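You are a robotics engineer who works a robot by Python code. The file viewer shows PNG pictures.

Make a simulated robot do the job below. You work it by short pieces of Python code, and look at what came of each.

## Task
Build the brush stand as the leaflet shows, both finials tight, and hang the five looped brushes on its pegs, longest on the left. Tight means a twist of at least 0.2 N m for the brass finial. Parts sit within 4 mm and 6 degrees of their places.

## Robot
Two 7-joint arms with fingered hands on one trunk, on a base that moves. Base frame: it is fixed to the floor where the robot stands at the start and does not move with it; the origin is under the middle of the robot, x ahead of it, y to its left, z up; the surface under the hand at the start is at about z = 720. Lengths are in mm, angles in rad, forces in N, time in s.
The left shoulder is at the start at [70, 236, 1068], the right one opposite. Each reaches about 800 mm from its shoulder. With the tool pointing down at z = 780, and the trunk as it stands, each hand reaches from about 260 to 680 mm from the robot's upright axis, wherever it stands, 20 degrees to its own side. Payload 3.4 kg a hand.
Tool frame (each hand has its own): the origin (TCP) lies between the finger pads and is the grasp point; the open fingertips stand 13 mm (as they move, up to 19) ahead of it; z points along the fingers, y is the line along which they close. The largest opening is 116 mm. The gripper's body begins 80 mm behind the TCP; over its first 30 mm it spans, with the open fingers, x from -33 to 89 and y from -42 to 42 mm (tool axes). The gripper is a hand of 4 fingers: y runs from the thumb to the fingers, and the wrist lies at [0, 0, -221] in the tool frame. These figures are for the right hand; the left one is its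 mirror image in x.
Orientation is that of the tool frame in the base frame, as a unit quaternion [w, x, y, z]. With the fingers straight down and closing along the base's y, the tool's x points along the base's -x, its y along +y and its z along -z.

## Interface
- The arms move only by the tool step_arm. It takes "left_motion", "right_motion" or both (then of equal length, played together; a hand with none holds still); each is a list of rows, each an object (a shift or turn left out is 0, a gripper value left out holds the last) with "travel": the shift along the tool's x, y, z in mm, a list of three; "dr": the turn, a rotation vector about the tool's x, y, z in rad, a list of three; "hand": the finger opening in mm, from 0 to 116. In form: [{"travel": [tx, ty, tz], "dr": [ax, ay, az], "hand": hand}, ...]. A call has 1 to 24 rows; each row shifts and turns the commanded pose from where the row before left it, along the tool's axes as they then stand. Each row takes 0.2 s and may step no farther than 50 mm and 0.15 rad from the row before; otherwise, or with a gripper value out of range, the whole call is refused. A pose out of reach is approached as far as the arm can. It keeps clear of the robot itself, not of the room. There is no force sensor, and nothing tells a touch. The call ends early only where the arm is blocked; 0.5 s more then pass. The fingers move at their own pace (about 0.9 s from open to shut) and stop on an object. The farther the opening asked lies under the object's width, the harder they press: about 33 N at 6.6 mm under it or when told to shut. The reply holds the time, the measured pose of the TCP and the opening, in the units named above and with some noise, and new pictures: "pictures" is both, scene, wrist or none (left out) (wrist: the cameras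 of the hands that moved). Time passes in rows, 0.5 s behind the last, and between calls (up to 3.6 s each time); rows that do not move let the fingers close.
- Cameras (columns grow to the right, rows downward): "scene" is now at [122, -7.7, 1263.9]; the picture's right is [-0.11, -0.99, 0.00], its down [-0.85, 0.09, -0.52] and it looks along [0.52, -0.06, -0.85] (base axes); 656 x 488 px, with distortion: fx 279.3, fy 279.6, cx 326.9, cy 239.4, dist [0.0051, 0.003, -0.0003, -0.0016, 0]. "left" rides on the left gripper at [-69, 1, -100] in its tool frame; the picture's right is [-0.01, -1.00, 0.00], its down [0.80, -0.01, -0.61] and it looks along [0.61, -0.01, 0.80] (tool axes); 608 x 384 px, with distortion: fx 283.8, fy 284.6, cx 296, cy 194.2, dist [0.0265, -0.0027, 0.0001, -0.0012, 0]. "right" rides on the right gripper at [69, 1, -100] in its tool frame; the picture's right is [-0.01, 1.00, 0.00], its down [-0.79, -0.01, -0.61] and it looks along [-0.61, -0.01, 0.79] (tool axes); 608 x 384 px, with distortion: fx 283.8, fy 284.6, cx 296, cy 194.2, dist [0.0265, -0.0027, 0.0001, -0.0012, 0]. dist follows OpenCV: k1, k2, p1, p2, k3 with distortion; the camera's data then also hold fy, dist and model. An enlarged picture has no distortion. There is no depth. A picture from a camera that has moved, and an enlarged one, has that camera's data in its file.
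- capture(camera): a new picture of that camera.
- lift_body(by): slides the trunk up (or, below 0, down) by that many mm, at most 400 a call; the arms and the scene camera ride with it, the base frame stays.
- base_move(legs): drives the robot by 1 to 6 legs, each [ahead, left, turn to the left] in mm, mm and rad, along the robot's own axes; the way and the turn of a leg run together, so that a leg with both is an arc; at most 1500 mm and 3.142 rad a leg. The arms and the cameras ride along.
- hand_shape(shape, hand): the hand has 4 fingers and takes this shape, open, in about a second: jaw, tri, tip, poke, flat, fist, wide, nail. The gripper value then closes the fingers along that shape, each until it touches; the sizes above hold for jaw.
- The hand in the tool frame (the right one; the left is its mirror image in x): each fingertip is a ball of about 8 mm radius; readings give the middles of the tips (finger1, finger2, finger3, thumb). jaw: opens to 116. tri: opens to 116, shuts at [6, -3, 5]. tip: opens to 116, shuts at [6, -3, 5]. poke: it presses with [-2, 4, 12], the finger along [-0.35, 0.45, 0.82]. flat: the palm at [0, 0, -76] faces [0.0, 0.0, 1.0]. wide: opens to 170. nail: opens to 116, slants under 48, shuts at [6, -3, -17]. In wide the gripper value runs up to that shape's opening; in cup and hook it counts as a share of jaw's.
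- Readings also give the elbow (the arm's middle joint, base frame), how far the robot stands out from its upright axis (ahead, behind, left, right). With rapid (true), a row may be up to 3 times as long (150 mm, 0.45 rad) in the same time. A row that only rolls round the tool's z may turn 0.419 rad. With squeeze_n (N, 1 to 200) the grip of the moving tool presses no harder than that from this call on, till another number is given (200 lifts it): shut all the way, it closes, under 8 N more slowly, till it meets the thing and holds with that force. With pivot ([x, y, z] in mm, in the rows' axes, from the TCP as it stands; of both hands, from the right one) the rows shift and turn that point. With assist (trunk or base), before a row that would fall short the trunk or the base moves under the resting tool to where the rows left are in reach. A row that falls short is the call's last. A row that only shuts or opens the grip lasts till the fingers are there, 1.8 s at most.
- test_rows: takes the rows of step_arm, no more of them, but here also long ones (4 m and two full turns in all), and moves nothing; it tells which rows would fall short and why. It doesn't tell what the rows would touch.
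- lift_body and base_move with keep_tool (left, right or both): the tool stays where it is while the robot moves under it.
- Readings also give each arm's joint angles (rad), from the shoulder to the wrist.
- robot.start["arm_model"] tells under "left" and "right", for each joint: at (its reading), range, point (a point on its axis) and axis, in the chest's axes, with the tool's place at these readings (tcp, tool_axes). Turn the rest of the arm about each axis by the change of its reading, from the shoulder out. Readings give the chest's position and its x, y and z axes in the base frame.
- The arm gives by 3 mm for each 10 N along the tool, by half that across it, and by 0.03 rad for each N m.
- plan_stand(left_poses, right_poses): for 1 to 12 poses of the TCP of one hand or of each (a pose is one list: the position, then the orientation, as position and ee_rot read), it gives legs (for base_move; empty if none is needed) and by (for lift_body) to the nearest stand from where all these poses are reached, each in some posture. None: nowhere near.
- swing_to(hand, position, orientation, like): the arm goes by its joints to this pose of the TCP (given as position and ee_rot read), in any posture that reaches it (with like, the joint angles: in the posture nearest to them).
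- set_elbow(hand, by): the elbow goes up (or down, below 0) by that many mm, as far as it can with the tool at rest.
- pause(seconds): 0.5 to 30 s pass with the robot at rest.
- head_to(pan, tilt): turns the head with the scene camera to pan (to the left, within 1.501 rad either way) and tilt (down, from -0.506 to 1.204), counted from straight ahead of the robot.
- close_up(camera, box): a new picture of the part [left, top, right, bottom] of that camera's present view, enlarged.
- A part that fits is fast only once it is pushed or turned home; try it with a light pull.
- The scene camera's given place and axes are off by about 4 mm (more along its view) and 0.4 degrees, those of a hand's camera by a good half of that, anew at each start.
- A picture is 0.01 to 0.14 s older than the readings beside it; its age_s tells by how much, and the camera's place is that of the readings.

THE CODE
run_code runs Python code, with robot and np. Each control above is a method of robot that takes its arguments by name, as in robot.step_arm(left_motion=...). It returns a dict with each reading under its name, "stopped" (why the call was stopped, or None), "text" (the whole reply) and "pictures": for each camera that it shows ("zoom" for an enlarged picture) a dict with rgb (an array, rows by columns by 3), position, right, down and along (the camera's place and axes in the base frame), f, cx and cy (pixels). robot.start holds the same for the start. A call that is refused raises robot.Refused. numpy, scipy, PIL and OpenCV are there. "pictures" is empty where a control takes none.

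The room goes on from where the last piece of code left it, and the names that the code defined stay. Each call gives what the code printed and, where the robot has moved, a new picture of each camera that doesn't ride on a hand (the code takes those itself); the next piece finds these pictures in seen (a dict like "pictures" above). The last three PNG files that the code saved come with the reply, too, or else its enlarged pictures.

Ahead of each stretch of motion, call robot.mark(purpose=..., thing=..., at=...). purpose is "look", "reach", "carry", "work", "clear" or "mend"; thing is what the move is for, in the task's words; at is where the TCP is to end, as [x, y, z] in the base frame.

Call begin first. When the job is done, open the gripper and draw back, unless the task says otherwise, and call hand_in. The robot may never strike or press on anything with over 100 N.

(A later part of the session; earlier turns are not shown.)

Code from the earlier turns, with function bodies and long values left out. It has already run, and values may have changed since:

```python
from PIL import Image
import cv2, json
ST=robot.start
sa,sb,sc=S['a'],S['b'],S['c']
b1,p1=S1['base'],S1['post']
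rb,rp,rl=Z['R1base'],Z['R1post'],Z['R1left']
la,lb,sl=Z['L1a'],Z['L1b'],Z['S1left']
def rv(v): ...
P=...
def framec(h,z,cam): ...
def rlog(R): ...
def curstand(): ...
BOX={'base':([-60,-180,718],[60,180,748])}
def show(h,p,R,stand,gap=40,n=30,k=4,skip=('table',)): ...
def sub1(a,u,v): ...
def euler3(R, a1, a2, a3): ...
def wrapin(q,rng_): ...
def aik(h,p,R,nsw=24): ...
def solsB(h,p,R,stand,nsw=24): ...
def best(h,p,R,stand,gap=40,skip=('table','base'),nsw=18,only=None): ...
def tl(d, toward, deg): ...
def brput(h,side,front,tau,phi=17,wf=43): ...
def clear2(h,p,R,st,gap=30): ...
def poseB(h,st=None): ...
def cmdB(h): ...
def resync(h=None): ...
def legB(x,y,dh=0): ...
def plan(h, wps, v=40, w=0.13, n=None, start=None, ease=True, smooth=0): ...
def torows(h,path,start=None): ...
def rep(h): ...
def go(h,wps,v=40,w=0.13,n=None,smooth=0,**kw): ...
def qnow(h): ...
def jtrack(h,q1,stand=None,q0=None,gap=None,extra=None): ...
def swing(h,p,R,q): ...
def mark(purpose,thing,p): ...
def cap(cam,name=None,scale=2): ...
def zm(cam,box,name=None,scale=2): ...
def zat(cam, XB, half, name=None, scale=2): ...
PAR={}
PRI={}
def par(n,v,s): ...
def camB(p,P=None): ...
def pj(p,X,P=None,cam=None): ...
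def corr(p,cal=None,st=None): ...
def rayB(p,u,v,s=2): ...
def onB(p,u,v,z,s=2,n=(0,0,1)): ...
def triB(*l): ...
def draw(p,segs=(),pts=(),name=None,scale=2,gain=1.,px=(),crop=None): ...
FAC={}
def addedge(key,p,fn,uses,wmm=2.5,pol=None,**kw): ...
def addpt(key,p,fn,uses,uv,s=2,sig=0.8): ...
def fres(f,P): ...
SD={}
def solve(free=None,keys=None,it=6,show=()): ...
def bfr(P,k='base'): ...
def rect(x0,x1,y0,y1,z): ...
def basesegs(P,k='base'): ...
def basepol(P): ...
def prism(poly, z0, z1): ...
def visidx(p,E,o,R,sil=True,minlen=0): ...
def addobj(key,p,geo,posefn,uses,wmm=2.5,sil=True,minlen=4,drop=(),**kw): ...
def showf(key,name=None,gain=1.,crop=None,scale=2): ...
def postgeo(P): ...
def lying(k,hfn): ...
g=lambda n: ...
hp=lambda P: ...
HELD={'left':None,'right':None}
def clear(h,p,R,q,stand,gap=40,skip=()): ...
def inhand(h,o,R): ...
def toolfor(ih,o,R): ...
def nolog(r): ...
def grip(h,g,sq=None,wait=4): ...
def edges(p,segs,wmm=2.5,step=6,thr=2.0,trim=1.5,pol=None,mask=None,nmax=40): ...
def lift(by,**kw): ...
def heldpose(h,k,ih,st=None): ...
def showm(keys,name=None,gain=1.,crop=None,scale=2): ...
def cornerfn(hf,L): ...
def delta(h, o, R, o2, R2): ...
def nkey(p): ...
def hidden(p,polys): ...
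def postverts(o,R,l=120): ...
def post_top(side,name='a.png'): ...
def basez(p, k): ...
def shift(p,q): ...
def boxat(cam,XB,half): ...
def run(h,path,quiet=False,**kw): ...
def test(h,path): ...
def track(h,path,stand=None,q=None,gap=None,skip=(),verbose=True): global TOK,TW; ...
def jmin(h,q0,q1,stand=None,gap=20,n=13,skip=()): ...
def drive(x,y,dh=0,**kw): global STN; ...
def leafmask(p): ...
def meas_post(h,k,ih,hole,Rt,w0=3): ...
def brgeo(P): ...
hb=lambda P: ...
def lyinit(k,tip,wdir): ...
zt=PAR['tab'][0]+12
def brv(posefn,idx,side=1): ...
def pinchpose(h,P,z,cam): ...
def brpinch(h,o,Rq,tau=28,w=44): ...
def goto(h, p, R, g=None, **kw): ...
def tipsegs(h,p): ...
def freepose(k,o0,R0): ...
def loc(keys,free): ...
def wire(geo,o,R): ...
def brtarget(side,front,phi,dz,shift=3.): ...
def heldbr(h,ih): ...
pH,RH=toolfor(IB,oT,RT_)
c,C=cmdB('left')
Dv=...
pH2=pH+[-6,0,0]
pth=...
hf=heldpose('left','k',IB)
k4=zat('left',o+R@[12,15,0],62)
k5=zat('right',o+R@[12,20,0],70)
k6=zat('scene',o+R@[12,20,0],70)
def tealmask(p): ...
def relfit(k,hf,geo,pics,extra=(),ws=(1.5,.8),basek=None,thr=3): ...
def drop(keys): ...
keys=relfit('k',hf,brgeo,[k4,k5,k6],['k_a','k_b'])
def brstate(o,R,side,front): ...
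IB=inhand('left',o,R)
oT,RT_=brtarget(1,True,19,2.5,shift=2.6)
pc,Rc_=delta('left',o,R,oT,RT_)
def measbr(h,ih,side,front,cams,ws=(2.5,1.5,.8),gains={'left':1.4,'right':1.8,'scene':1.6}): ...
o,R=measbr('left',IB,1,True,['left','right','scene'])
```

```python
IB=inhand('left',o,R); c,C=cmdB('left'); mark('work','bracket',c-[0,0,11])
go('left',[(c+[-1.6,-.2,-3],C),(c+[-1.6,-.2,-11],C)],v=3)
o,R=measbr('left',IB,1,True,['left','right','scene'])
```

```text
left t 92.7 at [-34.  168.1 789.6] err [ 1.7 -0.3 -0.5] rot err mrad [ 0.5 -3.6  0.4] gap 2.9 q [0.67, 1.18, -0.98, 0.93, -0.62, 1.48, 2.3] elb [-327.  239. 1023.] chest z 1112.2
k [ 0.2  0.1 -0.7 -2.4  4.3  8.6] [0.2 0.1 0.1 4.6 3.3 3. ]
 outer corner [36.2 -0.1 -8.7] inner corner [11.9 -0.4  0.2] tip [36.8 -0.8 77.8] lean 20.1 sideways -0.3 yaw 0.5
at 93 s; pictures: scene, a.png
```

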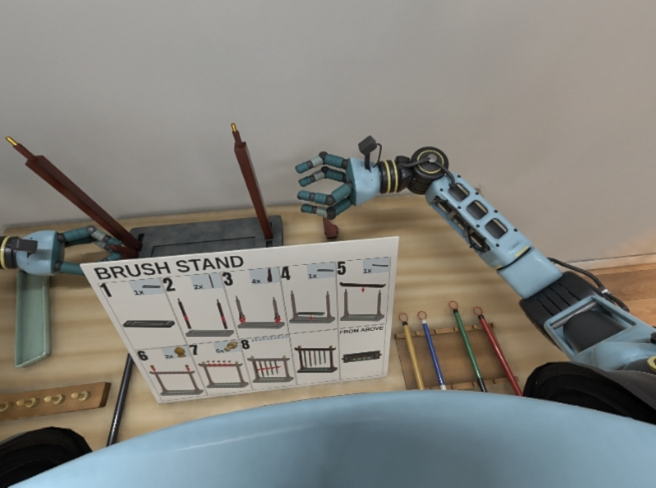

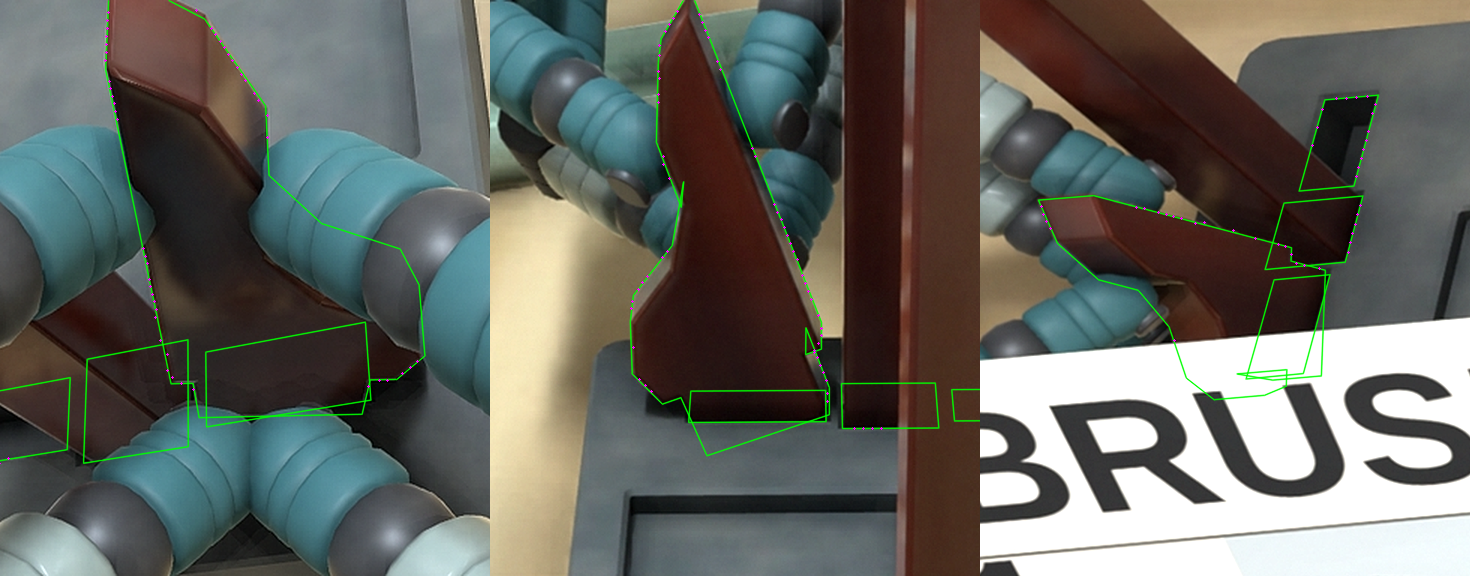

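```python
c,C=cmdB('left'); mark('clear','bracket',c+[-4,32,14]); HELD['left']=None
pth=[[c,C,21.]]*4+[[c+d,C,21.] for d in np.array([[0,1.5,.5],[0,4,1.5],[0,7,3],[0,11,5],[-1,18,8],[-3,27,12],[-4,32,14]])]
run('left',pth); print(ST['left_fingertips'])
oS,RS=brtarget(1,True,0,-13.5,shift=1)
for c_,n_ in [('right','a.png'),('left','b.png')]:
    p=zat(c_,oS+RS@[12,20,0],62); draw(p,wire(brgeo(PAR),oS,RS),name=n_,gain=1.6,scale=1.3)
```

```text
left t 95.9 at [-38.8 199.3 804.8] err [ 1.  -1.1  0.7] rot err mrad [-1.7 -4.1  1.9] gap 20.5 q [0.73, 1.16, -0.98, 0.78, -0.66, 1.61, 2.27] elb [-315.  236. 1024.] chest z 1112.2
[[-18.7, 18.8, 5.2], [19.4, 17.6, 4.3], [19.1, -18.6, 5.1], [-17.7, -18.1, 4.6]]
at 96 s; pictures: scene, a.png, b.png
```

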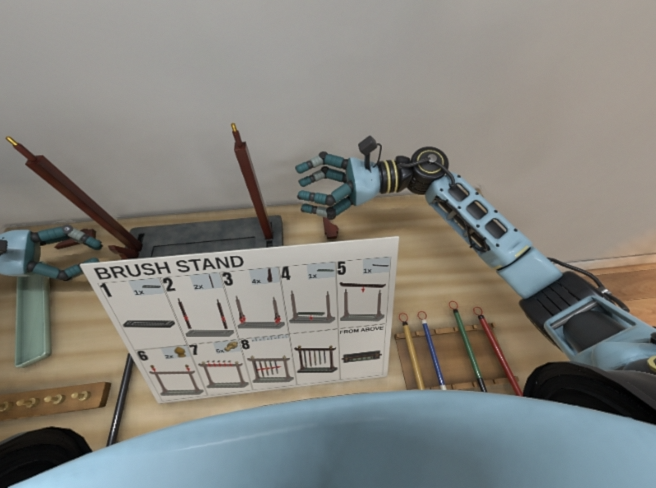

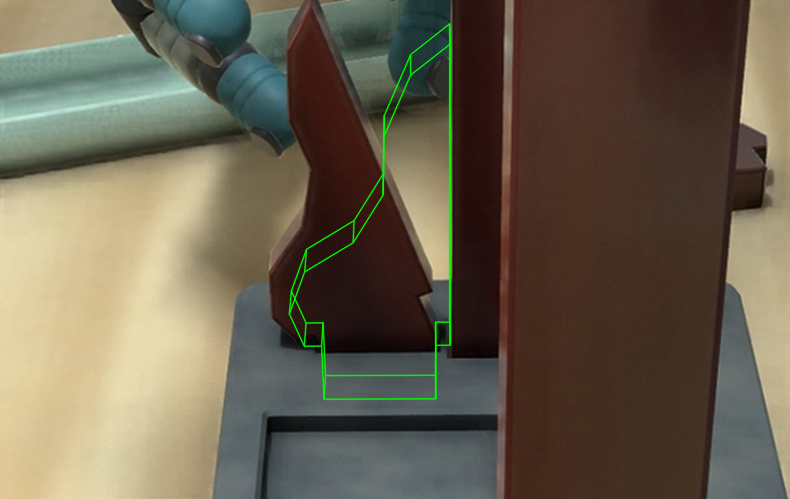

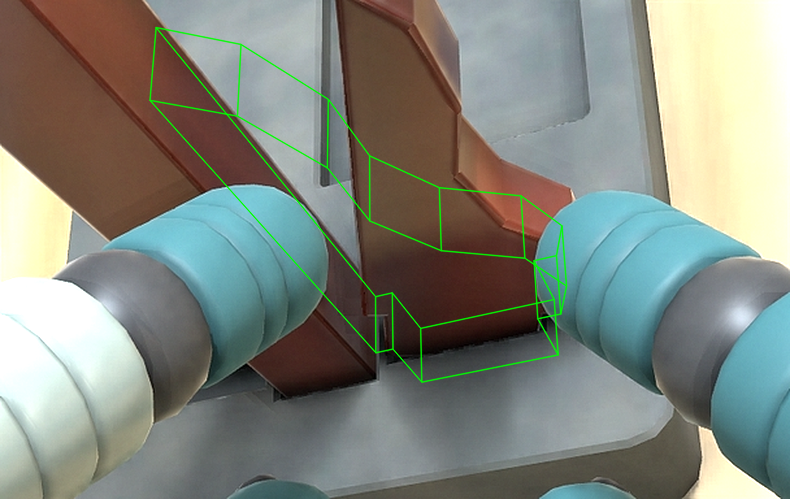

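```python
ob_,Rb=bfr(PAR)
def clamppose(h,side,front,z,tau=28,nside=None,xo=7.2):
    s=-1 if front else 1; ny=(1 if front else -1) if nside is None else nside
    ob_,Rb=bfr(PAR); return pinchpose(h,ob_+Rb@[s*xo,150*side+ny*1.0,z],tl(-ny*Rb[:,1],[0,0,-1],tau),[0,0,1])
pq,Rq_=clamppose('left',1,True,44); c,C=cmdB('left')
pth=plan('left',[(pq+[0,38,12],Rq_,82),(pq+[0,14,3],Rq_,82),(pq,Rq_,82)],v=12,w=.1); track('left',pth); 
mark('work','bracket',pq)
assert TOK and test('left',pth)
run('left',pth)
p=zat('left',oS+RS@[0,30,0],90,'b.png',1.3); zat('right',oS+RS@[12,20,0],62,'a.png',1.3)
```

```text
track 9 rows; ik fails [2, 3, 4, 5, 6, 7, 8] end q [0.77, 0.72, -0.12, 0.45, -1.64, 1.97, 2.63] {'wall': (58, 'hand', 4), 'table': (34, 'hand', 8), 'base': (4, 'hand', 8), 'postL': (19, 'hand', 1)}
Traceback (most recent call last):
  File "code72", line 9, in <module>
    assert TOK and test('left',pth)
           ^^^^^^^^^^^^^^^^^^^^^^^^
AssertionError
at 96 s; pictures: none, as the robot has not moved
```

```python
for tau in (35,42,50):
    pq,Rq_=clamppose('left',1,True,45,tau)
    pth=plan('left',[(pq+[0,36,16],Rq_,82),(pq+[0,14,5],Rq_,82),(pq,Rq_,82)],v=12,w=.1); track('left',pth); test('left',pth+plan('left',[(pq-[0,0,15],Rq_,82)],start=(pq,Rq_)))
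```

```text
track 8 rows; ik fails [2, 3, 4, 5, 6, 7] end q [1.09, 0.66, -0.37, 0.03, -1.75, 1.87, 2.43] {'wall': (58, 'hand', 4), 'leaf': (59, 'upper', 7), 'table': (38, 'hand', 7), 'base': (8, 'hand', 7), 'postL': (18, 'hand', 1)}
left hand would fall short: row 4 (row 4: the arm is stretched; short by 9.0 mm and 0.087 rad; the last pose is in reach with the trunk moved by -50.0 mm; with assist the robot looks for a place from which the rows are in reach)
  track 9 rows; ik fails [] end q [0.96, 0.99, -1.12, 0.72, -0.95, 1.61, 2.71] {'wall': (58, 'hand', 4), 'table': (41, 'hand', 8), 'base': (11, 'hand', 8), 'postL': (18, 'hand', 1)}
every row is in reach
  track 10 rows; ik fails [] end q [0.97, 1.09, -1.14, 0.94, -1.04, 1.5, 2.83] {'wall': (58, 'hand', 5), 'table': (44, 'hand', 9), 'base': (14, 'hand', 9), 'postL': (1, 'hand', 9)}
every row is in reach
at 96 s; pictures: scene
```

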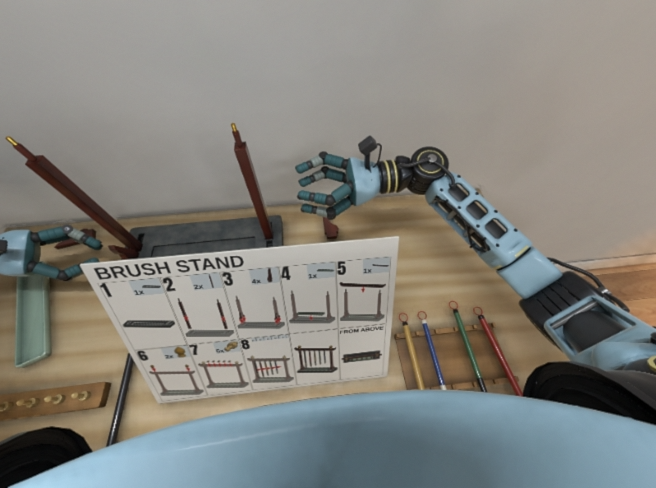

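```python
pq,Rq_=clamppose('left',1,True,45,41)
pth=plan('left',[(pq+[0,36,16],Rq_,82),(pq+[0,14,5],Rq_,82),(pq,Rq_,82)],v=12,w=.1); track('left',pth)
assert TOK
run('left',pth)
zat('right',oS+RS@[12,20,0],62,'a.png',1.1)
grip('left',26,sq=8,wait=3)
p=zat('right',oS+RS@[12,20,0],62); draw(p,wire(brgeo(PAR),oS,RS),name='b.png',gain=1.6,scale=1.3); zat('left',oS+RS@[0,30,0],70,'c.png',1.3)
```

```text
track 9 rows; ik fails [] end q [0.96, 0.98, -1.12, 0.68, -0.94, 1.63, 2.69] {'wall': (58, 'hand', 4), 'table': (40, 'hand', 8), 'base': (10, 'hand', 8), 'postL': (18, 'hand', 1)}
left t 98.1 at [ -4.1 167.2 784.4] err [2.2 0.7 0.6] rot err mrad [-2.3  0.9 -0.7] gap 82.7 q [0.96, 0.99, -1.12, 0.71, -0.93, 1.62, 2.7] elb [-269.  210. 1025.] chest z 1112.2
left t 100.3 at [ -4.3 167.5 784.5] err [2.  1.  0.7] rot err mrad [-2.3  0.9 -0.7] gap 25.3 q [0.96, 0.99, -1.12, 0.7, -0.93, 1.62, 2.7] elb [-269.  210. 1025.] chest z 1112.2
  tips [[-18.9, 23.3, 5.8], [19.7, 21.5, 5.0], [18.8, -21.2, 5.0], [-18.1, -22.6, 5.1]]
at 100 s; pictures: scene, a.png, b.png, c.png
```

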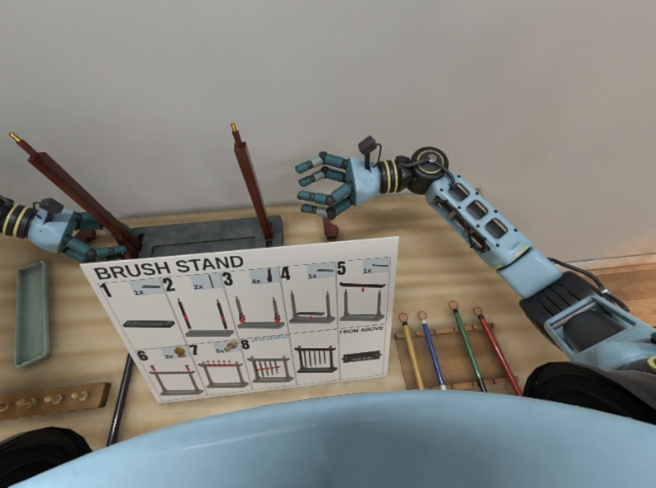

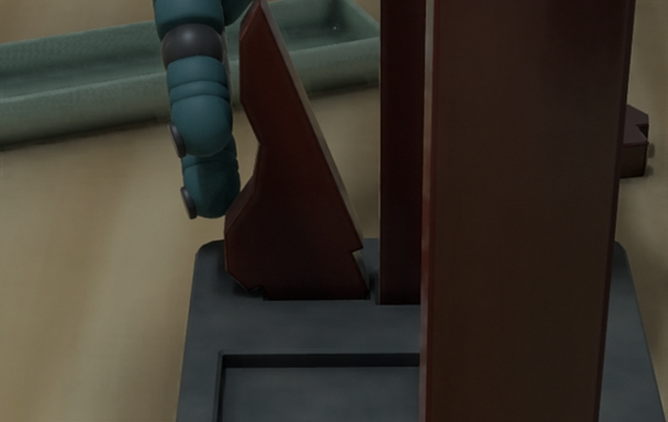

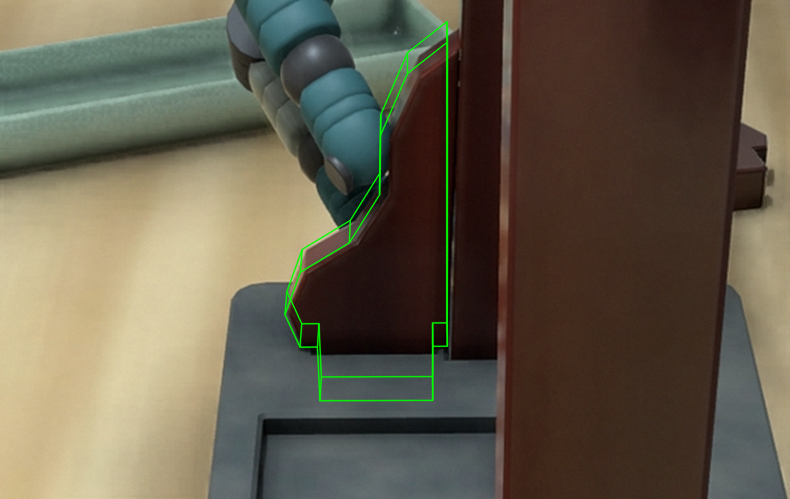

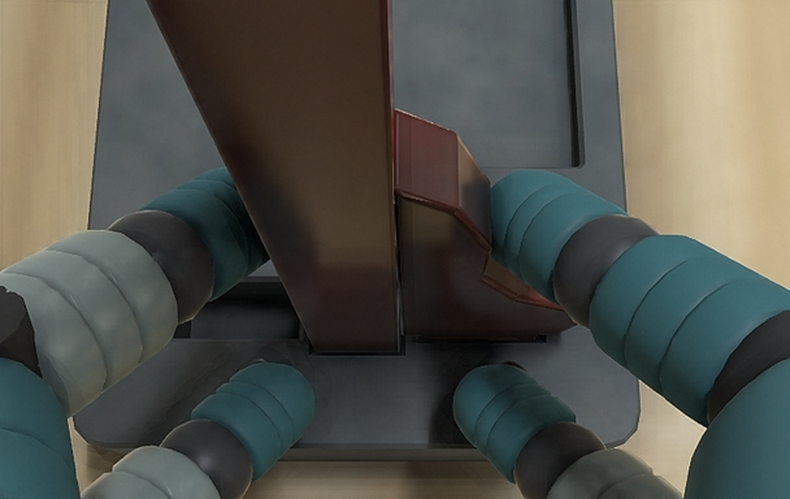

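```python
def seatbr(side,front,cams,ws=(2.5,1.5,.8),o0=None):
    oS,RS=o0 or brtarget(side,front,0,-13.5,shift=.8); par('k',np.zeros(6),[1,1,4,20,40,20]); pf=freepose('k',oS,RS)
    pics=[zat(c_,oS+RS@[12,22,0],62) for c_ in cams]; keys=relfit('k',pf,brgeo,pics,ws=ws); o,R=pf(PAR); brstate(o,R,side,front); print(' shoulder height',(o+R@[16,0,0]-bfr(PAR)[0])[2].round(2),SD['k'])
    Image.fromarray(np.hstack([showm(['r_o%d'%i,'r_b%d'%i],gain=1.7,scale=1.5,crop=[210,0,700,576] if c_!='scene' else [240,80,730,656]) for i,c_ in enumerate(cams)])).save('a.png'); drop(keys); return o,R
seatbr(1,True,['right','left'])
c,C=cmdB('left'); go('left',[(c+[-1.5,0,-4.5],C)],n=3,squeeze_n=20); print(ST['left_fingertips'])
seatbr(1,True,['right','left']);
```

```text
outer corner [ 39.4   0.1 -13. ] inner corner [ 13.5   0.1 -13.9] tip [ 7.5 -0.3 67.4] lean -1.9 sideways -0.3 yaw -0.0
 shoulder height 0.0 [0.2 0.3 0.2 6.4 2.2 8.9]
left t 101.5 at [ -7.8 165.9 779.9] err [-0.  -0.6  0.6] rot err mrad [-4.4 -2.3  2.3] gap 26.7 q [0.94, 0.99, -1.12, 0.7, -0.92, 1.61, 2.69] elb [-274.  210. 1022.] chest z 1112.2
[[-18.5, 22.8, 4.8], [19.7, 21.5, 5.0], [18.8, -21.2, 5.0], [-18.6, -22.3, 5.4]]
 outer corner [ 39.   -0.2 -14. ] inner corner [ 13.1  -0.2 -14.1] tip [ 9.8 -0.3 67.4] lean -0.0 sideways -0.0 yaw 0.2
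 shoulder height -0.55 [ 0.2  0.4  0.2  7.6  2.7 10. ]
at 101 s; pictures: scene, a.png
```

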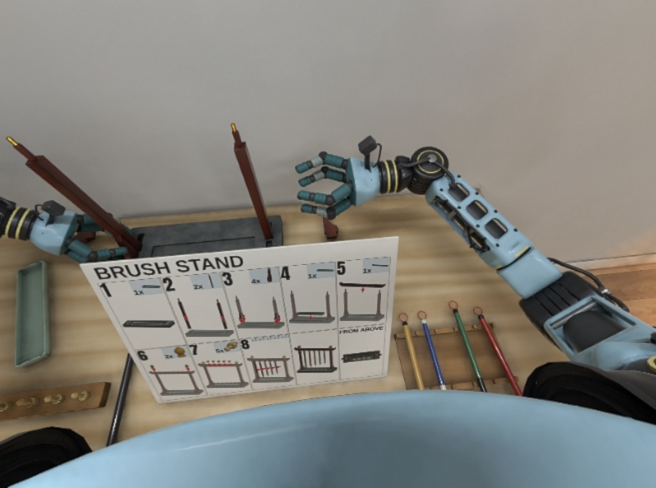

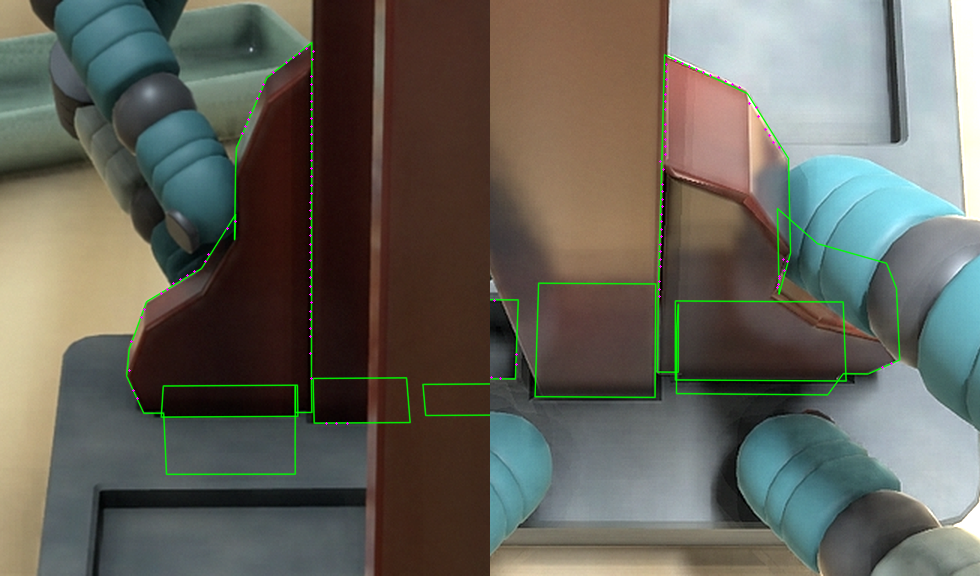

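```python
c,C=cmdB('left'); pe=c+[10,62,45]; mark('clear','bracket',pe)
pth=[[c,C,52.]]*3+plan('left',[(c+[0,25,14],C,52),(pe,C,52)],v=22)
for r_ in pth: r_[2]=52.
track('left',pth); assert TOK; run('left',pth)
BOX['brLF']=([-45,144,748],[-9,156,817])
zt=PAR['tab'][0]+11.5
def brinit(k,p,tip,sh,s=2):
    a=onB(p,*tip,zt,s); b=onB(p,*sh,zt,s); lyinit(k,a,(a-b)*[1,1,0])
brinit('br4',rp,(973,611),(955,436)); brinit('br1',sa,(475,229),(631,181)); brinit('br3',lb,(1001,447),(1156,436))
sN=zat('scene',[40,-290,725],80)
for w in (2.5,1.2,.8):
    keys=[]
    for k,ps in [('br4',[rp,p1,sN]),('br1',[sa,sl,rl]),('br3',[sb,lb])]:
        for i,p in enumerate(ps): addobj('%s_%d'%(k,i),p,brgeo,lying(k,hb),[k],w,thr=3,minlen=3,trim=.8,step=4); keys.append('%s_%d'%(k,i))
    loc(keys,['br1','br3','br4'])
drop(keys)
ims=[]
for k,p in [('br4',sN),('br1',sa),('br3',sb)]:
    o,R=lying(k,hb)(PAR); print(k,PAR[k]); u=(pj(p,o+R@[15,25,0])[0]*2).astype(int); u=np.maximum(u,200); ims.append(draw(p,wire(brgeo(PAR),o,R),gain=1.3,crop=[u[0]-200,u[1]-200,u[0]+200,u[1]+200]))
Image.fromarray(np.hstack(ims)).save('a.png')
st=curstand(); o4,R4=lying('br4',hb)(PAR)
def lst(h,p,R,st=None,gap=25,n=18):
    st=st or curstand()
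    for q in solsB(h,p,R,st,n):
        c=clear(h,p,R,q,st,gap,('table','base'))
        if min(v[0] for v in c.values())>-5: print('   ',np.round(q,2).tolist(),{k:v for k,v in c.items() if v[0]<45})
P=o4+R4@[7.1,44,0]; P[2]=730; p1_,R1_=pinchpose('right',P,tl([0,0,-1],R4[:,1],25),-R4[:,1]); print('first pick',p1_); lst('right',p1_,R1_)
oT,RT_=brtarget(-1,False,19,-8.5,2.8); P=oT+RT_@[7.1,45,5]; p2_,R2_=pinchpose('right',P,tl(-RT_[:,2],-RT_[:,1],28),RT_[:,1]); print('put',p2_); lst('right',p2_,R2_,gap=14)
```

```text
track 8 rows; ik fails [5, 6, 7] end q [1.18, 0.76, -0.38, 0.12, -1.87, 1.96, 2.47] {'wall': (57, 'hand', 7), 'table': (36, 'hand', 0), 'base': (6, 'hand', 0), 'postL': (9, 'hand', 0)}
Traceback (most recent call last):
  File "code76", line 5, in <module>
    track('left',pth); assert TOK; run('left',pth)
                              ^^^
AssertionError
at 101 s; pictures: none, as the robot has not moved
```

```python
c,C=cmdB('left'); pe=np.array([-90,195,875.]); Re=framec('left',[.5,-.86,-.2],[0,0,1]); mark('clear','bracket',pe)
pth=[[c,C,52.]]*3+plan('left',[(c+[-1,20,13],C,52),(c+[-25,36,42],C@rv(.25*rlog(C.T@Re)),52),(pe,Re,52)],v=22,w=.12,smooth=1)
for r_ in pth: r_[2]=52.
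track('left',pth); assert TOK and test('left',pth); run('left',pth)
BOX['brLF']=([-45,144,748],[-9,156,817])
zt=PAR['tab'][0]+11.5
def brinit(k,p,tip,sh,s=2):
    a=onB(p,*tip,zt,s); b=onB(p,*sh,zt,s); lyinit(k,a,(a-b)*[1,1,0])
brinit('br4',rp,(973,611),(955,436)); brinit('br1',sa,(475,229),(631,181)); brinit('br3',lb,(1001,447),(1156,436))
sN=zat('scene',[40,-290,725],80)
for w in (2.5,1.2,.8):
    keys=[]
    for k,ps in [('br4',[rp,p1,sN]),('br1',[sa,sl,rl]),('br3',[sb,lb])]:
        for i,p in enumerate(ps): addobj('%s_%d'%(k,i),p,brgeo,lying(k,hb),[k],w,thr=3,minlen=3,trim=.8,step=4); keys.append('%s_%d'%(k,i))
    loc(keys,['br1','br3','br4'])
drop(keys)
ims=[]
for k,p in [('br4',sN),('br1',sa),('br3',sb)]:
    o,R=lying(k,hb)(PAR); print(k,PAR[k]); u=(pj(p,o+R@[15,25,0])[0]*2).astype(int); u=np.maximum(u,200); ims.append(draw(p,wire(brgeo(PAR),o,R),gain=1.3,crop=[u[0]-200,u[1]-200,u[0]+200,u[1]+200]))
Image.fromarray(np.hstack(ims)).save('a.png')
st=curstand(); o4,R4=lying('br4',hb)(PAR)
def lst(h,p,R,st=None,gap=25,n=18):
    st=st or curstand()
    for q in solsB(h,p,R,st,n):
        c=clear(h,p,R,q,st,gap,('table','base'))
        if min(v[0] for v in c.values())>-5: print('   ',np.round(q,2).tolist(),{k:v for k,v in c.items() if v[0]<45})
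P=o4+R4@[7.1,44,0]; P[2]=730; p1_,R1_=pinchpose('right',P,tl([0,0,-1],R4[:,1],25),-R4[:,1]); print('first pick',p1_); lst('right',p1_,R1_)
oT,RT_=brtarget(-1,False,19,-8.5,2.8); P=oT+RT_@[7.1,45,5]; p2_,R2_=pinchpose('right',P,tl(-RT_[:,2],-RT_[:,1],28),RT_[:,1]); print('put',p2_); lst('right',p2_,R2_,gap=14)
```

```text
track 12 rows; ik fails [] end q [0.29, 1.66, -1.07, 1.37, 0.25, 1.33, 2.43] {'table': (36, 'hand', 0), 'base': (6, 'hand', 0), 'postL': (8, 'hand', 3)}
every row is in reach
left t 104.8 at [-89.4 194.8 874.6] err [ 0.6 -0.2 -0.4] rot err mrad [ 1.5 -0.3  2. ] gap 51.7 q [0.33, 1.66, -1.1, 1.38, 0.25, 1.32, 2.43] elb [-406.  270. 1117.] chest z 1112.2
br4 [    7.1  -283.7 -1570.8]
br1 [ 51.3 291.3 216.3]
br3 [-408.9 -219.1   68.4]
first pick [  66.2 -290.8  742.6]
    [1.0, 0.36, -1.35, 1.48, -2.5, 1.32, 2.7] {'wall': (18, 'hand'), 'leaf': (29, 'fore')}
    [1.0, 0.36, -1.35, 1.48, 0.65, -1.32, -0.44] {'wall': (18, 'hand'), 'leaf': (29, 'fore')}
    [0.76, 0.26, -1.03, 1.48, -2.73, 1.43, 2.51] {'wall': (18, 'hand'), 'leaf': (9, 'fore')}
    [0.76, 0.26, -1.03, 1.48, 0.41, -1.43, -0.63] {'wall': (18, 'hand'), 'leaf': (9, 'fore')}
    [1.71, 0.16, -2.32, 1.48, 1.25, -0.78, -0.01] {'wall': (18, 'hand')}
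    [1.51, 0.3, -2.02, 1.48, 1.06, -0.98, -0.12] {'wall': (18, 'hand')}
    [1.26, 0.37, -1.69, 1.48, -2.28, 1.17, 2.87] {'wall': (18, 'hand'), 'leaf': (43, 'fore')}
    [1.26, 0.37, -1.69, 1.48, 0.86, -1.17, -0.27] {'wall': (18, 'hand'), 'leaf': (43, 'fore')}
put [  30.  -169.2  790.3]
    [0.93, 0.22, -1.11, 0.9, -1.09, 1.11, -2.75] {'wall': (7, 'fore'), 'postR': (4, 'hand')}
    [0.93, 0.22, -1.11, 0.9, 2.05, -1.11, 0.39] {'wall': (7, 'fore'), 'postR': (4, 'hand')}
    [0.8, 0.13, -0.78, 0.9, -1.42, 1.25, -2.7] {'wall': (7, 'fore'), 'leaf': (42, 'fore'), 'postR': (4, 'hand')}
    [0.8, 0.13, -0.78, 0.9, 1.72, -1.25, 0.44] {'wall': (7, 'fore'), 'leaf': (42, 'fore'), 'postR': (4, 'hand')}
    [0.7, -0.0, -0.46, 0.9, -1.74, 1.4, -2.7] {'wall': (7, 'fore'), 'leaf': (19, 'fore'), 'postR': (4, 'hand')}
    [0.7, -0.0, -0.46, 0.9, 1.4, -1.4, 0.44] {'wall': (7, 'fore'), 'leaf': (19, 'fore'), 'postR': (4, 'hand')}
    [1.52, 0.08, -2.49, 0.9, 0.53, 0.96, 2.93] {'wall': (7, 'fore'), 'postR': (4, 'hand')}
    [1.52, 0.08, -2.49, 0.9, -2.61, -0.96, -0.21] {'wall': (7, 'fore'), 'postR': (4, 'hand')}
    [1.25, 0.26, -1.81, 0.9, -0.31, 0.93, -3.0] {'wall': (7, 'fore'), 'postR': (4, 'hand')}
    [1.25, 0.26, -1.81, 0.9, 2.83, -0.93, 0.14] {'wall': (7, 'fore'), 'postR': (4, 'hand')}
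    [1.08, 0.27, -1.46, 0.9, -0.72, 1.0, -2.85] {'wall': (7, 'fore'), 'postR': (4, 'hand')}
    [1.08, 0.27, -1.46, 0.9, 2.42, -1.0, 0.29] {'wall': (7, 'fore'), 'postR': (4, 'hand')}
at 105 s; pictures: scene, a.png
```

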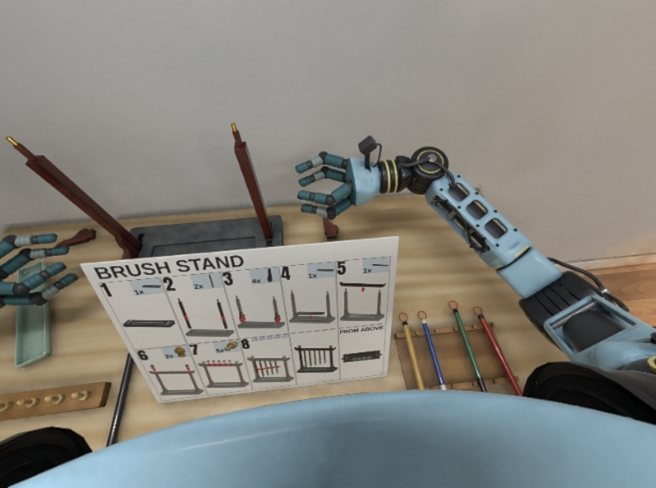

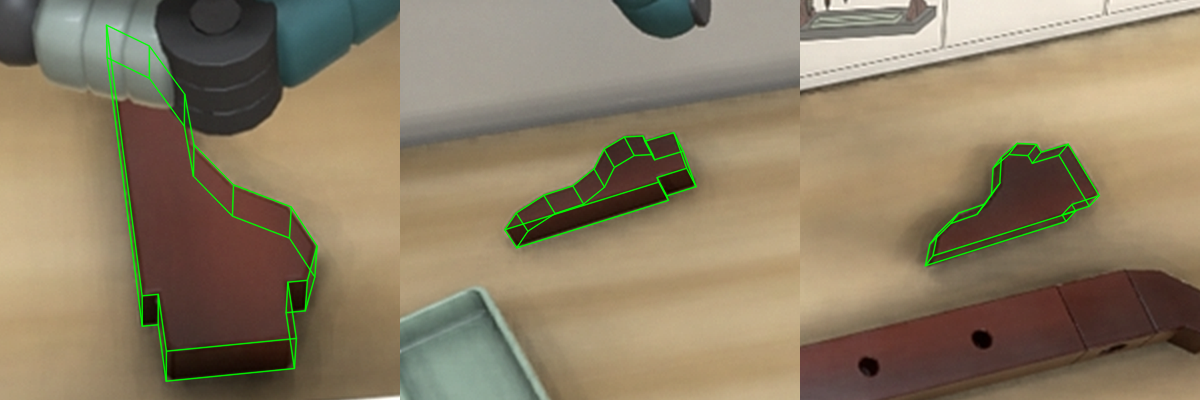

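```python
P=o4+R4@[7.1,42,0]; P[2]=730; p1_,R1_=pinchpose('right',P,tl([0,0,-1],R4[:,1],25),-R4[:,1]); ph1=p1_-R1_[:,2]*50
dn=[0,0,-1]
pth=plan('right',[([-20,-300,900],framec('right',tl(dn,[0,1,0],35),[0,1,0]),30),([-20,-315,860],framec('right',dn,[1,.15,0]),30),([0,-310,830],framec('right',tl(dn,[1,0,0],8),[0,-1,0]),30),(ph1,R1_,30)],v=30,w=.26,smooth=2)
q1=track('right',pth); test('right',pth); q1=track('right',plan('right',[(p1_,R1_)],start=(ph1,R1_)),q=q1,gap=28)
for X in ([-10,-350],[10,-380],[-20,-400]):
    R5=rv([0,0,np.pi/2])@R4; o5=np.array([X[0],X[1],o4[2]])-R5@[7.1,44,0]; ih=(R1_.T@(o4-p1_),R1_.T@R4); p5,T5=toolfor(ih,o5,R5)
    print(X); q2=track('right',plan('right',[(p1_+[-5,0,12],R1_),(p5+[0,0,12],T5),(p5,T5)],start=(p1_,R1_),v=20),q=q1,gap=14)
    p6,T6=brpinch('right',o5,R5); Tm=framec('right',tl(dn,[-1,0,0],5),[1,0,0])
    q3=track('right',plan('right',[(p5+[0,-12,35],T5),([X[0]-15,X[1],795],Tm),(p6+[0,10,35],T6),(p6,T6)],start=(p5,T5),v=20,w=.2),q=q2,gap=28)
    q4=track('right',plan('right',[(p6+[0,0,40],T6),(p2_+[0,-60,35],T6@rv(.8*rlog(T6.T@R2_))),(p2_+[4,-5,25],R2_),(p2_,R2_)],start=(p6,T6),v=20),q=q3,gap=14)
```

```text
track 23 rows; ik fails [] end q [0.68, 0.25, -0.9, 1.67, -2.79, 1.62, 2.46] {'wall': (36, 'hand', 9), 'leaf': (-2, 'fore', 22), 'table': (49, 'hand', 22)}
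every row is in reach
  track 2 rows; ik fails [] end q [0.68, 0.22, -0.92, 1.49, -2.81, 1.47, 2.44] {'wall': (20, 'hand', 1), 'leaf': (-2, 'fore', 0), 'table': (4, 'hand', 1)}
[-10, -350]
  track 15 rows; ik fails [] end q [0.73, 0.62, -0.95, 1.59, -1.89, 1.32, 0.7] {'wall': (24, 'hand', 0), 'leaf': (-1, 'fore', 0), 'table': (4, 'hand', 14)}
  track 21 rows; ik fails [] end q [1.23, 0.23, -1.66, 1.3, -2.07, 1.77, -2.03] {'wall': (29, 'hand', 8), 'leaf': (33, 'fore', 20), 'table': (2, 'hand', 20), 'postR': (51, 'fore', 18)}
  track 17 rows; ik fails [] end q [0.85, 0.18, -0.93, 0.9, -1.28, 1.19, -2.71] {'wall': (3, 'fore', 12), 'leaf': (35, 'fore', 0), 'table': (12, 'hand', 0), 'base': (11, 'hand', 16), 'postR': (4, 'hand', 16)}
[10, -380]
  track 15 rows; ik fails [] end q [0.74, 0.64, -0.91, 1.49, -1.85, 1.34, 0.59] {'wall': (24, 'hand', 0), 'leaf': (-1, 'fore', 0), 'table': (4, 'hand', 14)}
  track 21 rows; ik fails [] end q [1.22, 0.29, -1.63, 1.26, -2.1, 1.74, -2.11] {'wall': (9, 'hand', 8), 'leaf': (51, 'fore', 19), 'table': (2, 'hand', 20)}
  track 17 rows; ik fails [] end q [0.85, 0.17, -0.91, 0.9, -1.29, 1.19, -2.71] {'wall': (3, 'fore', 12), 'leaf': (50, 'fore', 16), 'table': (12, 'hand', 0), 'base': (11, 'hand', 16), 'postR': (4, 'hand', 16)}
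[-20, -400]
  track 15 rows; ik fails [] end q [0.67, 0.76, -0.89, 1.65, -1.82, 1.32, 0.62] {'wall': (24, 'hand', 0), 'leaf': (-1, 'fore', 0), 'table': (4, 'hand', 14)}
  track 21 rows; ik fails [] end q [1.18, 0.42, -1.61, 1.47, -2.13, 1.78, -2.04] {'wall': (39, 'hand', 8), 'leaf': (51, 'fore', 19), 'table': (2, 'hand', 20)}
  track 17 rows; ik fails [] end q [0.84, 0.17, -0.9, 0.9, -1.3, 1.2, -2.71] {'wall': (3, 'fore', 12), 'leaf': (50, 'fore', 16), 'table': (12, 'hand', 0), 'base': (11, 'hand', 16), 'postR': (4, 'hand', 16)}
at 105 s; pictures: scene
```

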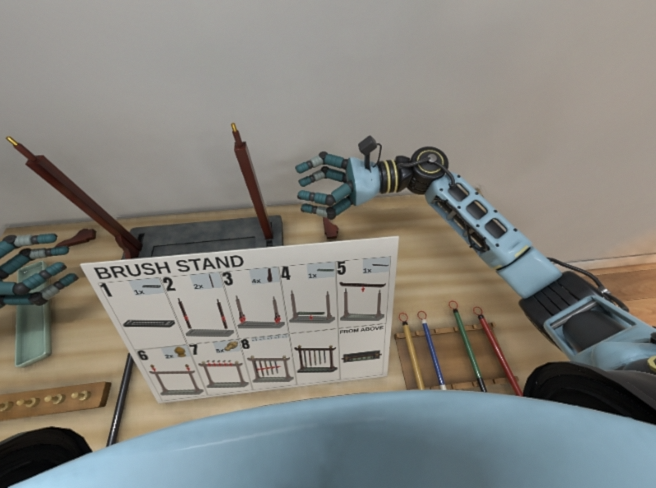

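```python
for back in (50,90):
  ph1=p1_-R1_[:,2]*back
  for q in solsB('right',ph1,R1_,curstand(),48):
    if q[5]>0 and q[6]>2.7 and q[2]<0: print(back,np.round(q,2).tolist()); jtrack('right',q); track('right',plan('right',[(p1_,R1_)],start=(ph1,R1_),v=20),q=q,gap=28)
```

```text
50 [1.1, 0.43, -1.4, 1.67, -2.41, 1.42, 2.8]
  joint path {'wall': (42, 'hand', np.float64(1.0)), 'leaf': (31, 'fore', np.float64(1.0)), 'table': (39, 'hand', np.float64(0.8)), 'base': (44, 'hand', np.float64(0.75)), 'postL': (321, 'hand', np.float64(0.35)), 'postR': (25, 'hand', np.float64(0.4)), 'brLF': (323, 'hand', np.float64(0.45))} mid [[-43.0, -213.0, 862.0], [-41.0, -219.0, 807.0], [-10.0, -251.0, 777.0]]
  track 4 rows; ik fails [] end q [1.05, 0.37, -1.43, 1.49, -2.45, 1.29, 2.75] {'wall': (20, 'hand', 3), 'leaf': (32, 'fore', 0), 'table': (4, 'hand', 3)}
50 [0.99, 0.41, -1.27, 1.67, -2.49, 1.48, 2.72]
  joint path {'wall': (42, 'hand', np.float64(1.0)), 'leaf': (26, 'fore', np.float64(1.0)), 'table': (36, 'hand', np.float64(0.8)), 'base': (46, 'hand', np.float64(0.75)), 'postL': (326, 'hand', np.float64(0.35)), 'postR': (30, 'hand', np.float64(0.35)), 'brLF': (329, 'hand', np.float64(0.45))} mid [[-41.0, -218.0, 859.0], [-39.0, -225.0, 803.0], [-7.0, -255.0, 775.0]]
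  track 4 rows; ik fails [] end q [0.96, 0.35, -1.3, 1.49, -2.53, 1.34, 2.68] {'wall': (20, 'hand', 3), 'leaf': (26, 'fore', 2), 'table': (4, 'hand', 3)}
50 [1.43, 0.42, -1.79, 1.67, -2.17, 1.21, 2.98]
  joint path {'wall': (42, 'hand', np.float64(1.0)), 'leaf': (41, 'fore', np.float64(0.75)), 'table': (43, 'hand', np.float64(0.85)), 'base': (35, 'hand', np.float64(0.75)), 'postL': (296, 'hand', np.float64(0.45)), 'postR': (10, 'hand', np.float64(0.45)), 'brLF': (297, 'hand', np.float64(0.5))} mid [[-48.0, -194.0, 875.0], [-53.0, -191.0, 821.0], [-20.0, -229.0, 784.0]]
  track 4 rows; ik fails [] end q [1.35, 0.36, -1.82, 1.49, -2.21, 1.11, 2.94] {'wall': (20, 'hand', 3), 'leaf': (44, 'fore', 0), 'table': (4, 'hand', 3)}
50 [1.32, 0.44, -1.66, 1.67, -2.25, 1.29, 2.92]
  joint path {'wall': (42, 'hand', np.float64(1.0)), 'leaf': (40, 'fore', np.float64(0.85)), 'table': (42, 'hand', np.float64(0.85)), 'base': (38, 'hand', np.float64(0.75)), 'postL': (306, 'hand', np.float64(0.45)), 'postR': (15, 'hand', np.float64(0.4)), 'brLF': (307, 'hand', np.float64(0.45))} mid [[-46.0, -201.0, 870.0], [-48.0, -202.0, 816.0], [-16.0, -237.0, 782.0]]
  track 4 rows; ik fails [] end q [1.25, 0.37, -1.69, 1.49, -2.29, 1.17, 2.88] {'wall': (20, 'hand', 3), 'leaf': (40, 'fore', 0), 'table': (4, 'hand', 3)}
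50 [1.21, 0.44, -1.53, 1.67, -2.33, 1.36, 2.86]
  joint path {'wall': (42, 'hand', np.float64(1.0)), 'leaf': (35, 'fore', np.float64(1.0)), 'table': (41, 'hand', np.float64(0.8)), 'base': (41, 'hand', np.float64(0.75)), 'postL': (315, 'hand', np.float64(0.35)), 'postR': (20, 'hand', np.float64(0.4)), 'brLF': (316, 'hand', np.float64(0.45))} mid [[-44.0, -208.0, 866.0], [-44.0, -212.0, 811.0], [-13.0, -245.0, 780.0]]
  track 4 rows; ik fails [] end q [1.15, 0.38, -1.56, 1.49, -2.37, 1.23, 2.82] {'wall': (20, 'hand', 3), 'leaf': (36, 'fore', 0), 'table': (4, 'hand', 3)}
90 [1.18, 0.47, -1.42, 1.78, -2.33, 1.49, 2.86]
  joint path {'wall': (57, 'hand', np.float64(0.3)), 'leaf': (32, 'fore', np.float64(1.0)), 'table': (71, 'hand', np.float64(0.65)), 'base': (66, 'hand', np.float64(0.75)), 'postL': (320, 'hand', np.float64(0.35)), 'postR': (28, 'hand', np.float64(0.4)), 'brLF': (324, 'hand', np.float64(0.45))} mid [[-50.0, -212.0, 876.0], [-53.0, -218.0, 830.0], [-24.0, -250.0, 808.0]]
  track 6 rows; ik fails [] end q [1.09, 0.37, -1.48, 1.49, -2.41, 1.27, 2.78] {'wall': (20, 'hand', 5), 'leaf': (32, 'fore', 0), 'table': (4, 'hand', 5)}
90 [1.07, 0.45, -1.29, 1.78, -2.41, 1.56, 2.79]
  joint path {'wall': (57, 'hand', np.float64(0.3)), 'leaf': (25, 'fore', np.float64(1.0)), 'table': (67, 'hand', np.float64(0.65)), 'base': (66, 'hand', np.float64(0.75)), 'postL': (325, 'hand', np.float64(0.35)), 'postR': (32, 'hand', np.float64(0.4)), 'brLF': (329, 'hand', np.float64(0.45))} mid [[-49.0, -216.0, 872.0], [-51.0, -224.0, 825.0], [-21.0, -254.0, 805.0]]
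  track 6 rows; ik fails [] end q [1.0, 0.36, -1.36, 1.49, -2.5, 1.32, 2.71] {'wall': (20, 'hand', 5), 'leaf': (25, 'fore', 0), 'table': (4, 'hand', 5)}
90 [0.96, 0.41, -1.17, 1.78, -2.5, 1.62, 2.71]
  joint path {'wall': (56, 'hand', np.float64(0.35)), 'leaf': (18, 'fore', np.float64(1.0)), 'table': (62, 'hand', np.float64(0.65)), 'base': (66, 'hand', np.float64(0.75)), 'postL': (329, 'hand', np.float64(0.35)), 'postR': (35, 'hand', np.float64(0.4)), 'brLF': (333, 'hand', np.float64(0.45))} mid [[-48.0, -219.0, 868.0], [-49.0, -228.0, 821.0], [-19.0, -257.0, 802.0]]
  track 6 rows; ik fails [] end q [0.9, 0.34, -1.23, 1.49, -2.58, 1.37, 2.64] {'wall': (20, 'hand', 5), 'leaf': (18, 'fore', 0), 'table': (4, 'hand', 5)}
90 [1.42, 0.47, -1.68, 1.78, -2.17, 1.34, 2.98]
  joint path {'wall': (58, 'hand', np.float64(1.0)), 'leaf': (44, 'fore', np.float64(0.75)), 'table': (76, 'hand', np.float64(0.8)), 'base': (65, 'hand', np.float64(0.75)), 'postL': (305, 'hand', np.float64(0.35)), 'postR': (20, 'hand', np.float64(0.45)), 'brLF': (308, 'hand', np.float64(0.5))} mid [[-52.0, -199.0, 885.0], [-59.0, -200.0, 841.0], [-29.0, -236.0, 814.0]]
  track 6 rows; ik fails [] end q [1.3, 0.37, -1.75, 1.49, -2.25, 1.14, 2.9] {'wall': (20, 'hand', 5), 'leaf': (42, 'fore', 1), 'table': (4, 'hand', 5)}
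90 [1.3, 0.48, -1.55, 1.78, -2.25, 1.42, 2.92]
  joint path {'wall': (58, 'hand', np.float64(0.3)), 'leaf': (40, 'fore', np.float64(0.85)), 'table': (74, 'hand', np.float64(0.75)), 'base': (66, 'hand', np.float64(0.75)), 'postL': (313, 'hand', np.float64(0.35)), 'postR': (24, 'hand', np.float64(0.4)), 'brLF': (317, 'hand', np.float64(0.45))} mid [[-51.0, -206.0, 880.0], [-55.0, -210.0, 836.0], [-26.0, -243.0, 811.0]]
  track 6 rows; ik fails [] end q [1.2, 0.38, -1.62, 1.49, -2.33, 1.21, 2.84] {'wall': (20, 'hand', 5), 'leaf': (37, 'fore', 1), 'table': (4, 'hand', 5)}
at 105 s; pictures: none, as the robot has not moved
```

```python
def nearq(h,p,R,q0,n=72,st=None): return min(solsB(h,p,R,st or curstand(),n),key=lambda q:np.abs(q-np.array(q0)).sum())
ph1=p1_-R1_[:,2]*90; q=nearq('right',ph1,R1_,[1.3,0.48,-1.55,1.78,-2.25,1.42,2.92]); assert jmin('right',qnow('right'),q,gap=46,n=25)>20
mark('reach','bracket',p1_); swing('right',ph1,R1_,q)
def measlying(h,k,ws=(2.5,1.2,.8),name='a.png',pics=None,half=60):
    o,R=lying(k,hb)(PAR); p=zat(h,o+R@[15,25,0],half); tm=tealmask(p); old=PAR[k].copy(); PRI[k]=(old,np.array([3,3,50.]))
    for w in ws: n=addobj('t',p,brgeo,lying(k,hb),[k],w,thr=3,minlen=3,trim=.8,step=4,mask=tm); loc(['t'],[k])
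    r=np.abs(fres(FAC['t'],PAR)*FAC['t']['sig']); print(k,PAR[k],'change',PAR[k]-old,'points',n,'median px',np.median(r).round(2)); drop(['t'])
    o,R=lying(k,hb)(PAR); draw(p,wire(brgeo(PAR),o,R),name=name,gain=1.4,scale=1.3); return o,R
o4,R4=measlying('right','br4'); print(clear('right',*poseB('right'),qnow('right'),curstand(),46))
```

```text
right t 109.7 at [  27.2 -291.   825.4] err [ 1.  -0.2  1.3] rot err mrad [-1.3  1.9  2. ] gap 47.2 q [1.24, 0.48, -1.47, 1.8, -2.29, 1.47, 2.89] elb [-178. -578. 1031.] chest z 1111.3
br4 [    8.3  -283.1 -1569.4] change [1.3 0.6 1.4] points 116 median px 0.48
{'wall': (57, 'hand'), 'leaf': (35, 'fore'), 'table': (87, 'hand'), 'base': (95, 'hand'), 'postL': (382, 'hand'), 'postR': (82, 'hand'), 'brLF': (386, 'hand')}
at 110 s; pictures: scene, a.png
```

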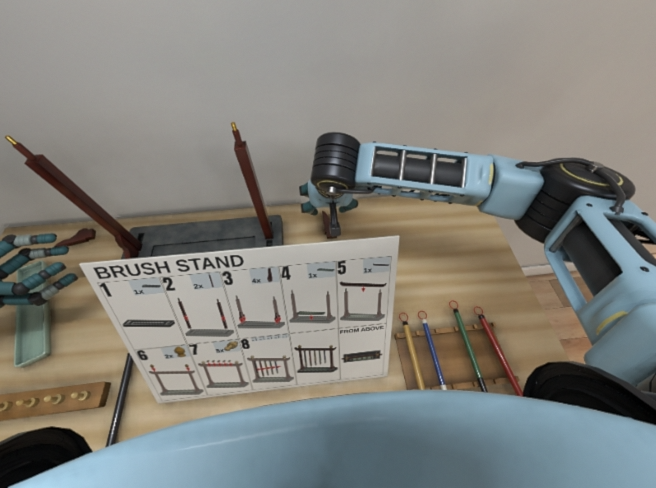

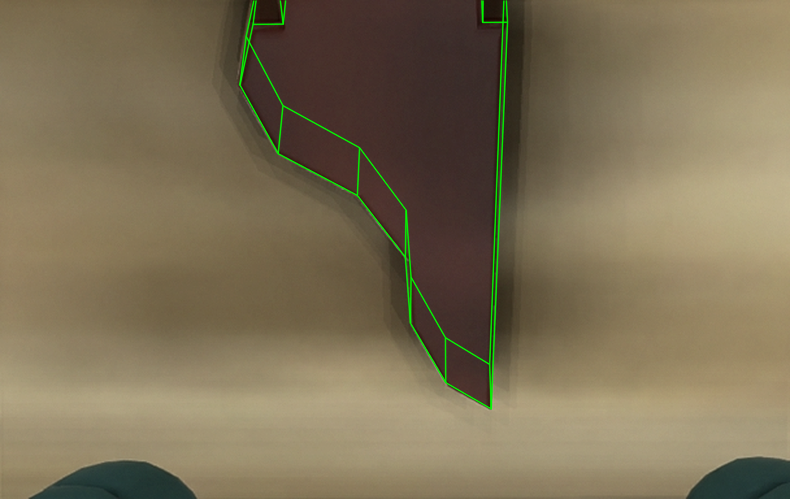

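```python
P=o4+R4@[7.1,42,0]; P[2]=729.3; p1_,R1_=pinchpose('right',P,tl([0,0,-1],R4[:,1],25),-R4[:,1])
m,M=poseB('right'); c,C=cmdB('right')
pth=plan('right',[(p1_-R1_[:,2]*22+[0,0,4],R1_,29),(p1_+[0,0,7],R1_,29),(p1_+[-.5,0,-.5],R1_,29)],v=18); track('right',pth); assert TOK; run('right',pth); print(poseB('right')[0]-p1_)
def tipsin(h,o,R): t,T=poseB(h); print('  tips in part',[(R.T@(t+T@x-o)).round(1).tolist() for x in ST[h+'_fingertips']])
o4,R4=measlying('right','br4',ws=(1.5,.8)); tipsin('right',o4,R4)
```

```text
track 7 rows; ik fails [] end q [1.14, 0.38, -1.54, 1.48, -2.38, 1.24, 2.8] {'wall': (19, 'hand', 5), 'leaf': (34, 'fore', 1), 'table': (3, 'hand', 6)}
right t 111.6 at [  66.1 -290.5  743. ] err [ 1.2 -0.3  1.6] rot err mrad [-0.5 -2.1  4.8] gap 29.1 q [1.13, 0.38, -1.52, 1.5, -2.39, 1.25, 2.8] elb [-180. -551.  999.] chest z 1111.3
[ 0.7 -0.3  1.1]
br4 [    7.6  -283.9 -1567.5] change [-0.7 -0.7  1.9] points 115 median px 0.65
  tips in part [[-15.5, 43.3, 5.4], [-16.8, 77.2, 22.7], [28.3, 78.0, 22.6], [29.7, 43.9, 6.3]]
at 112 s; pictures: scene, a.png
```

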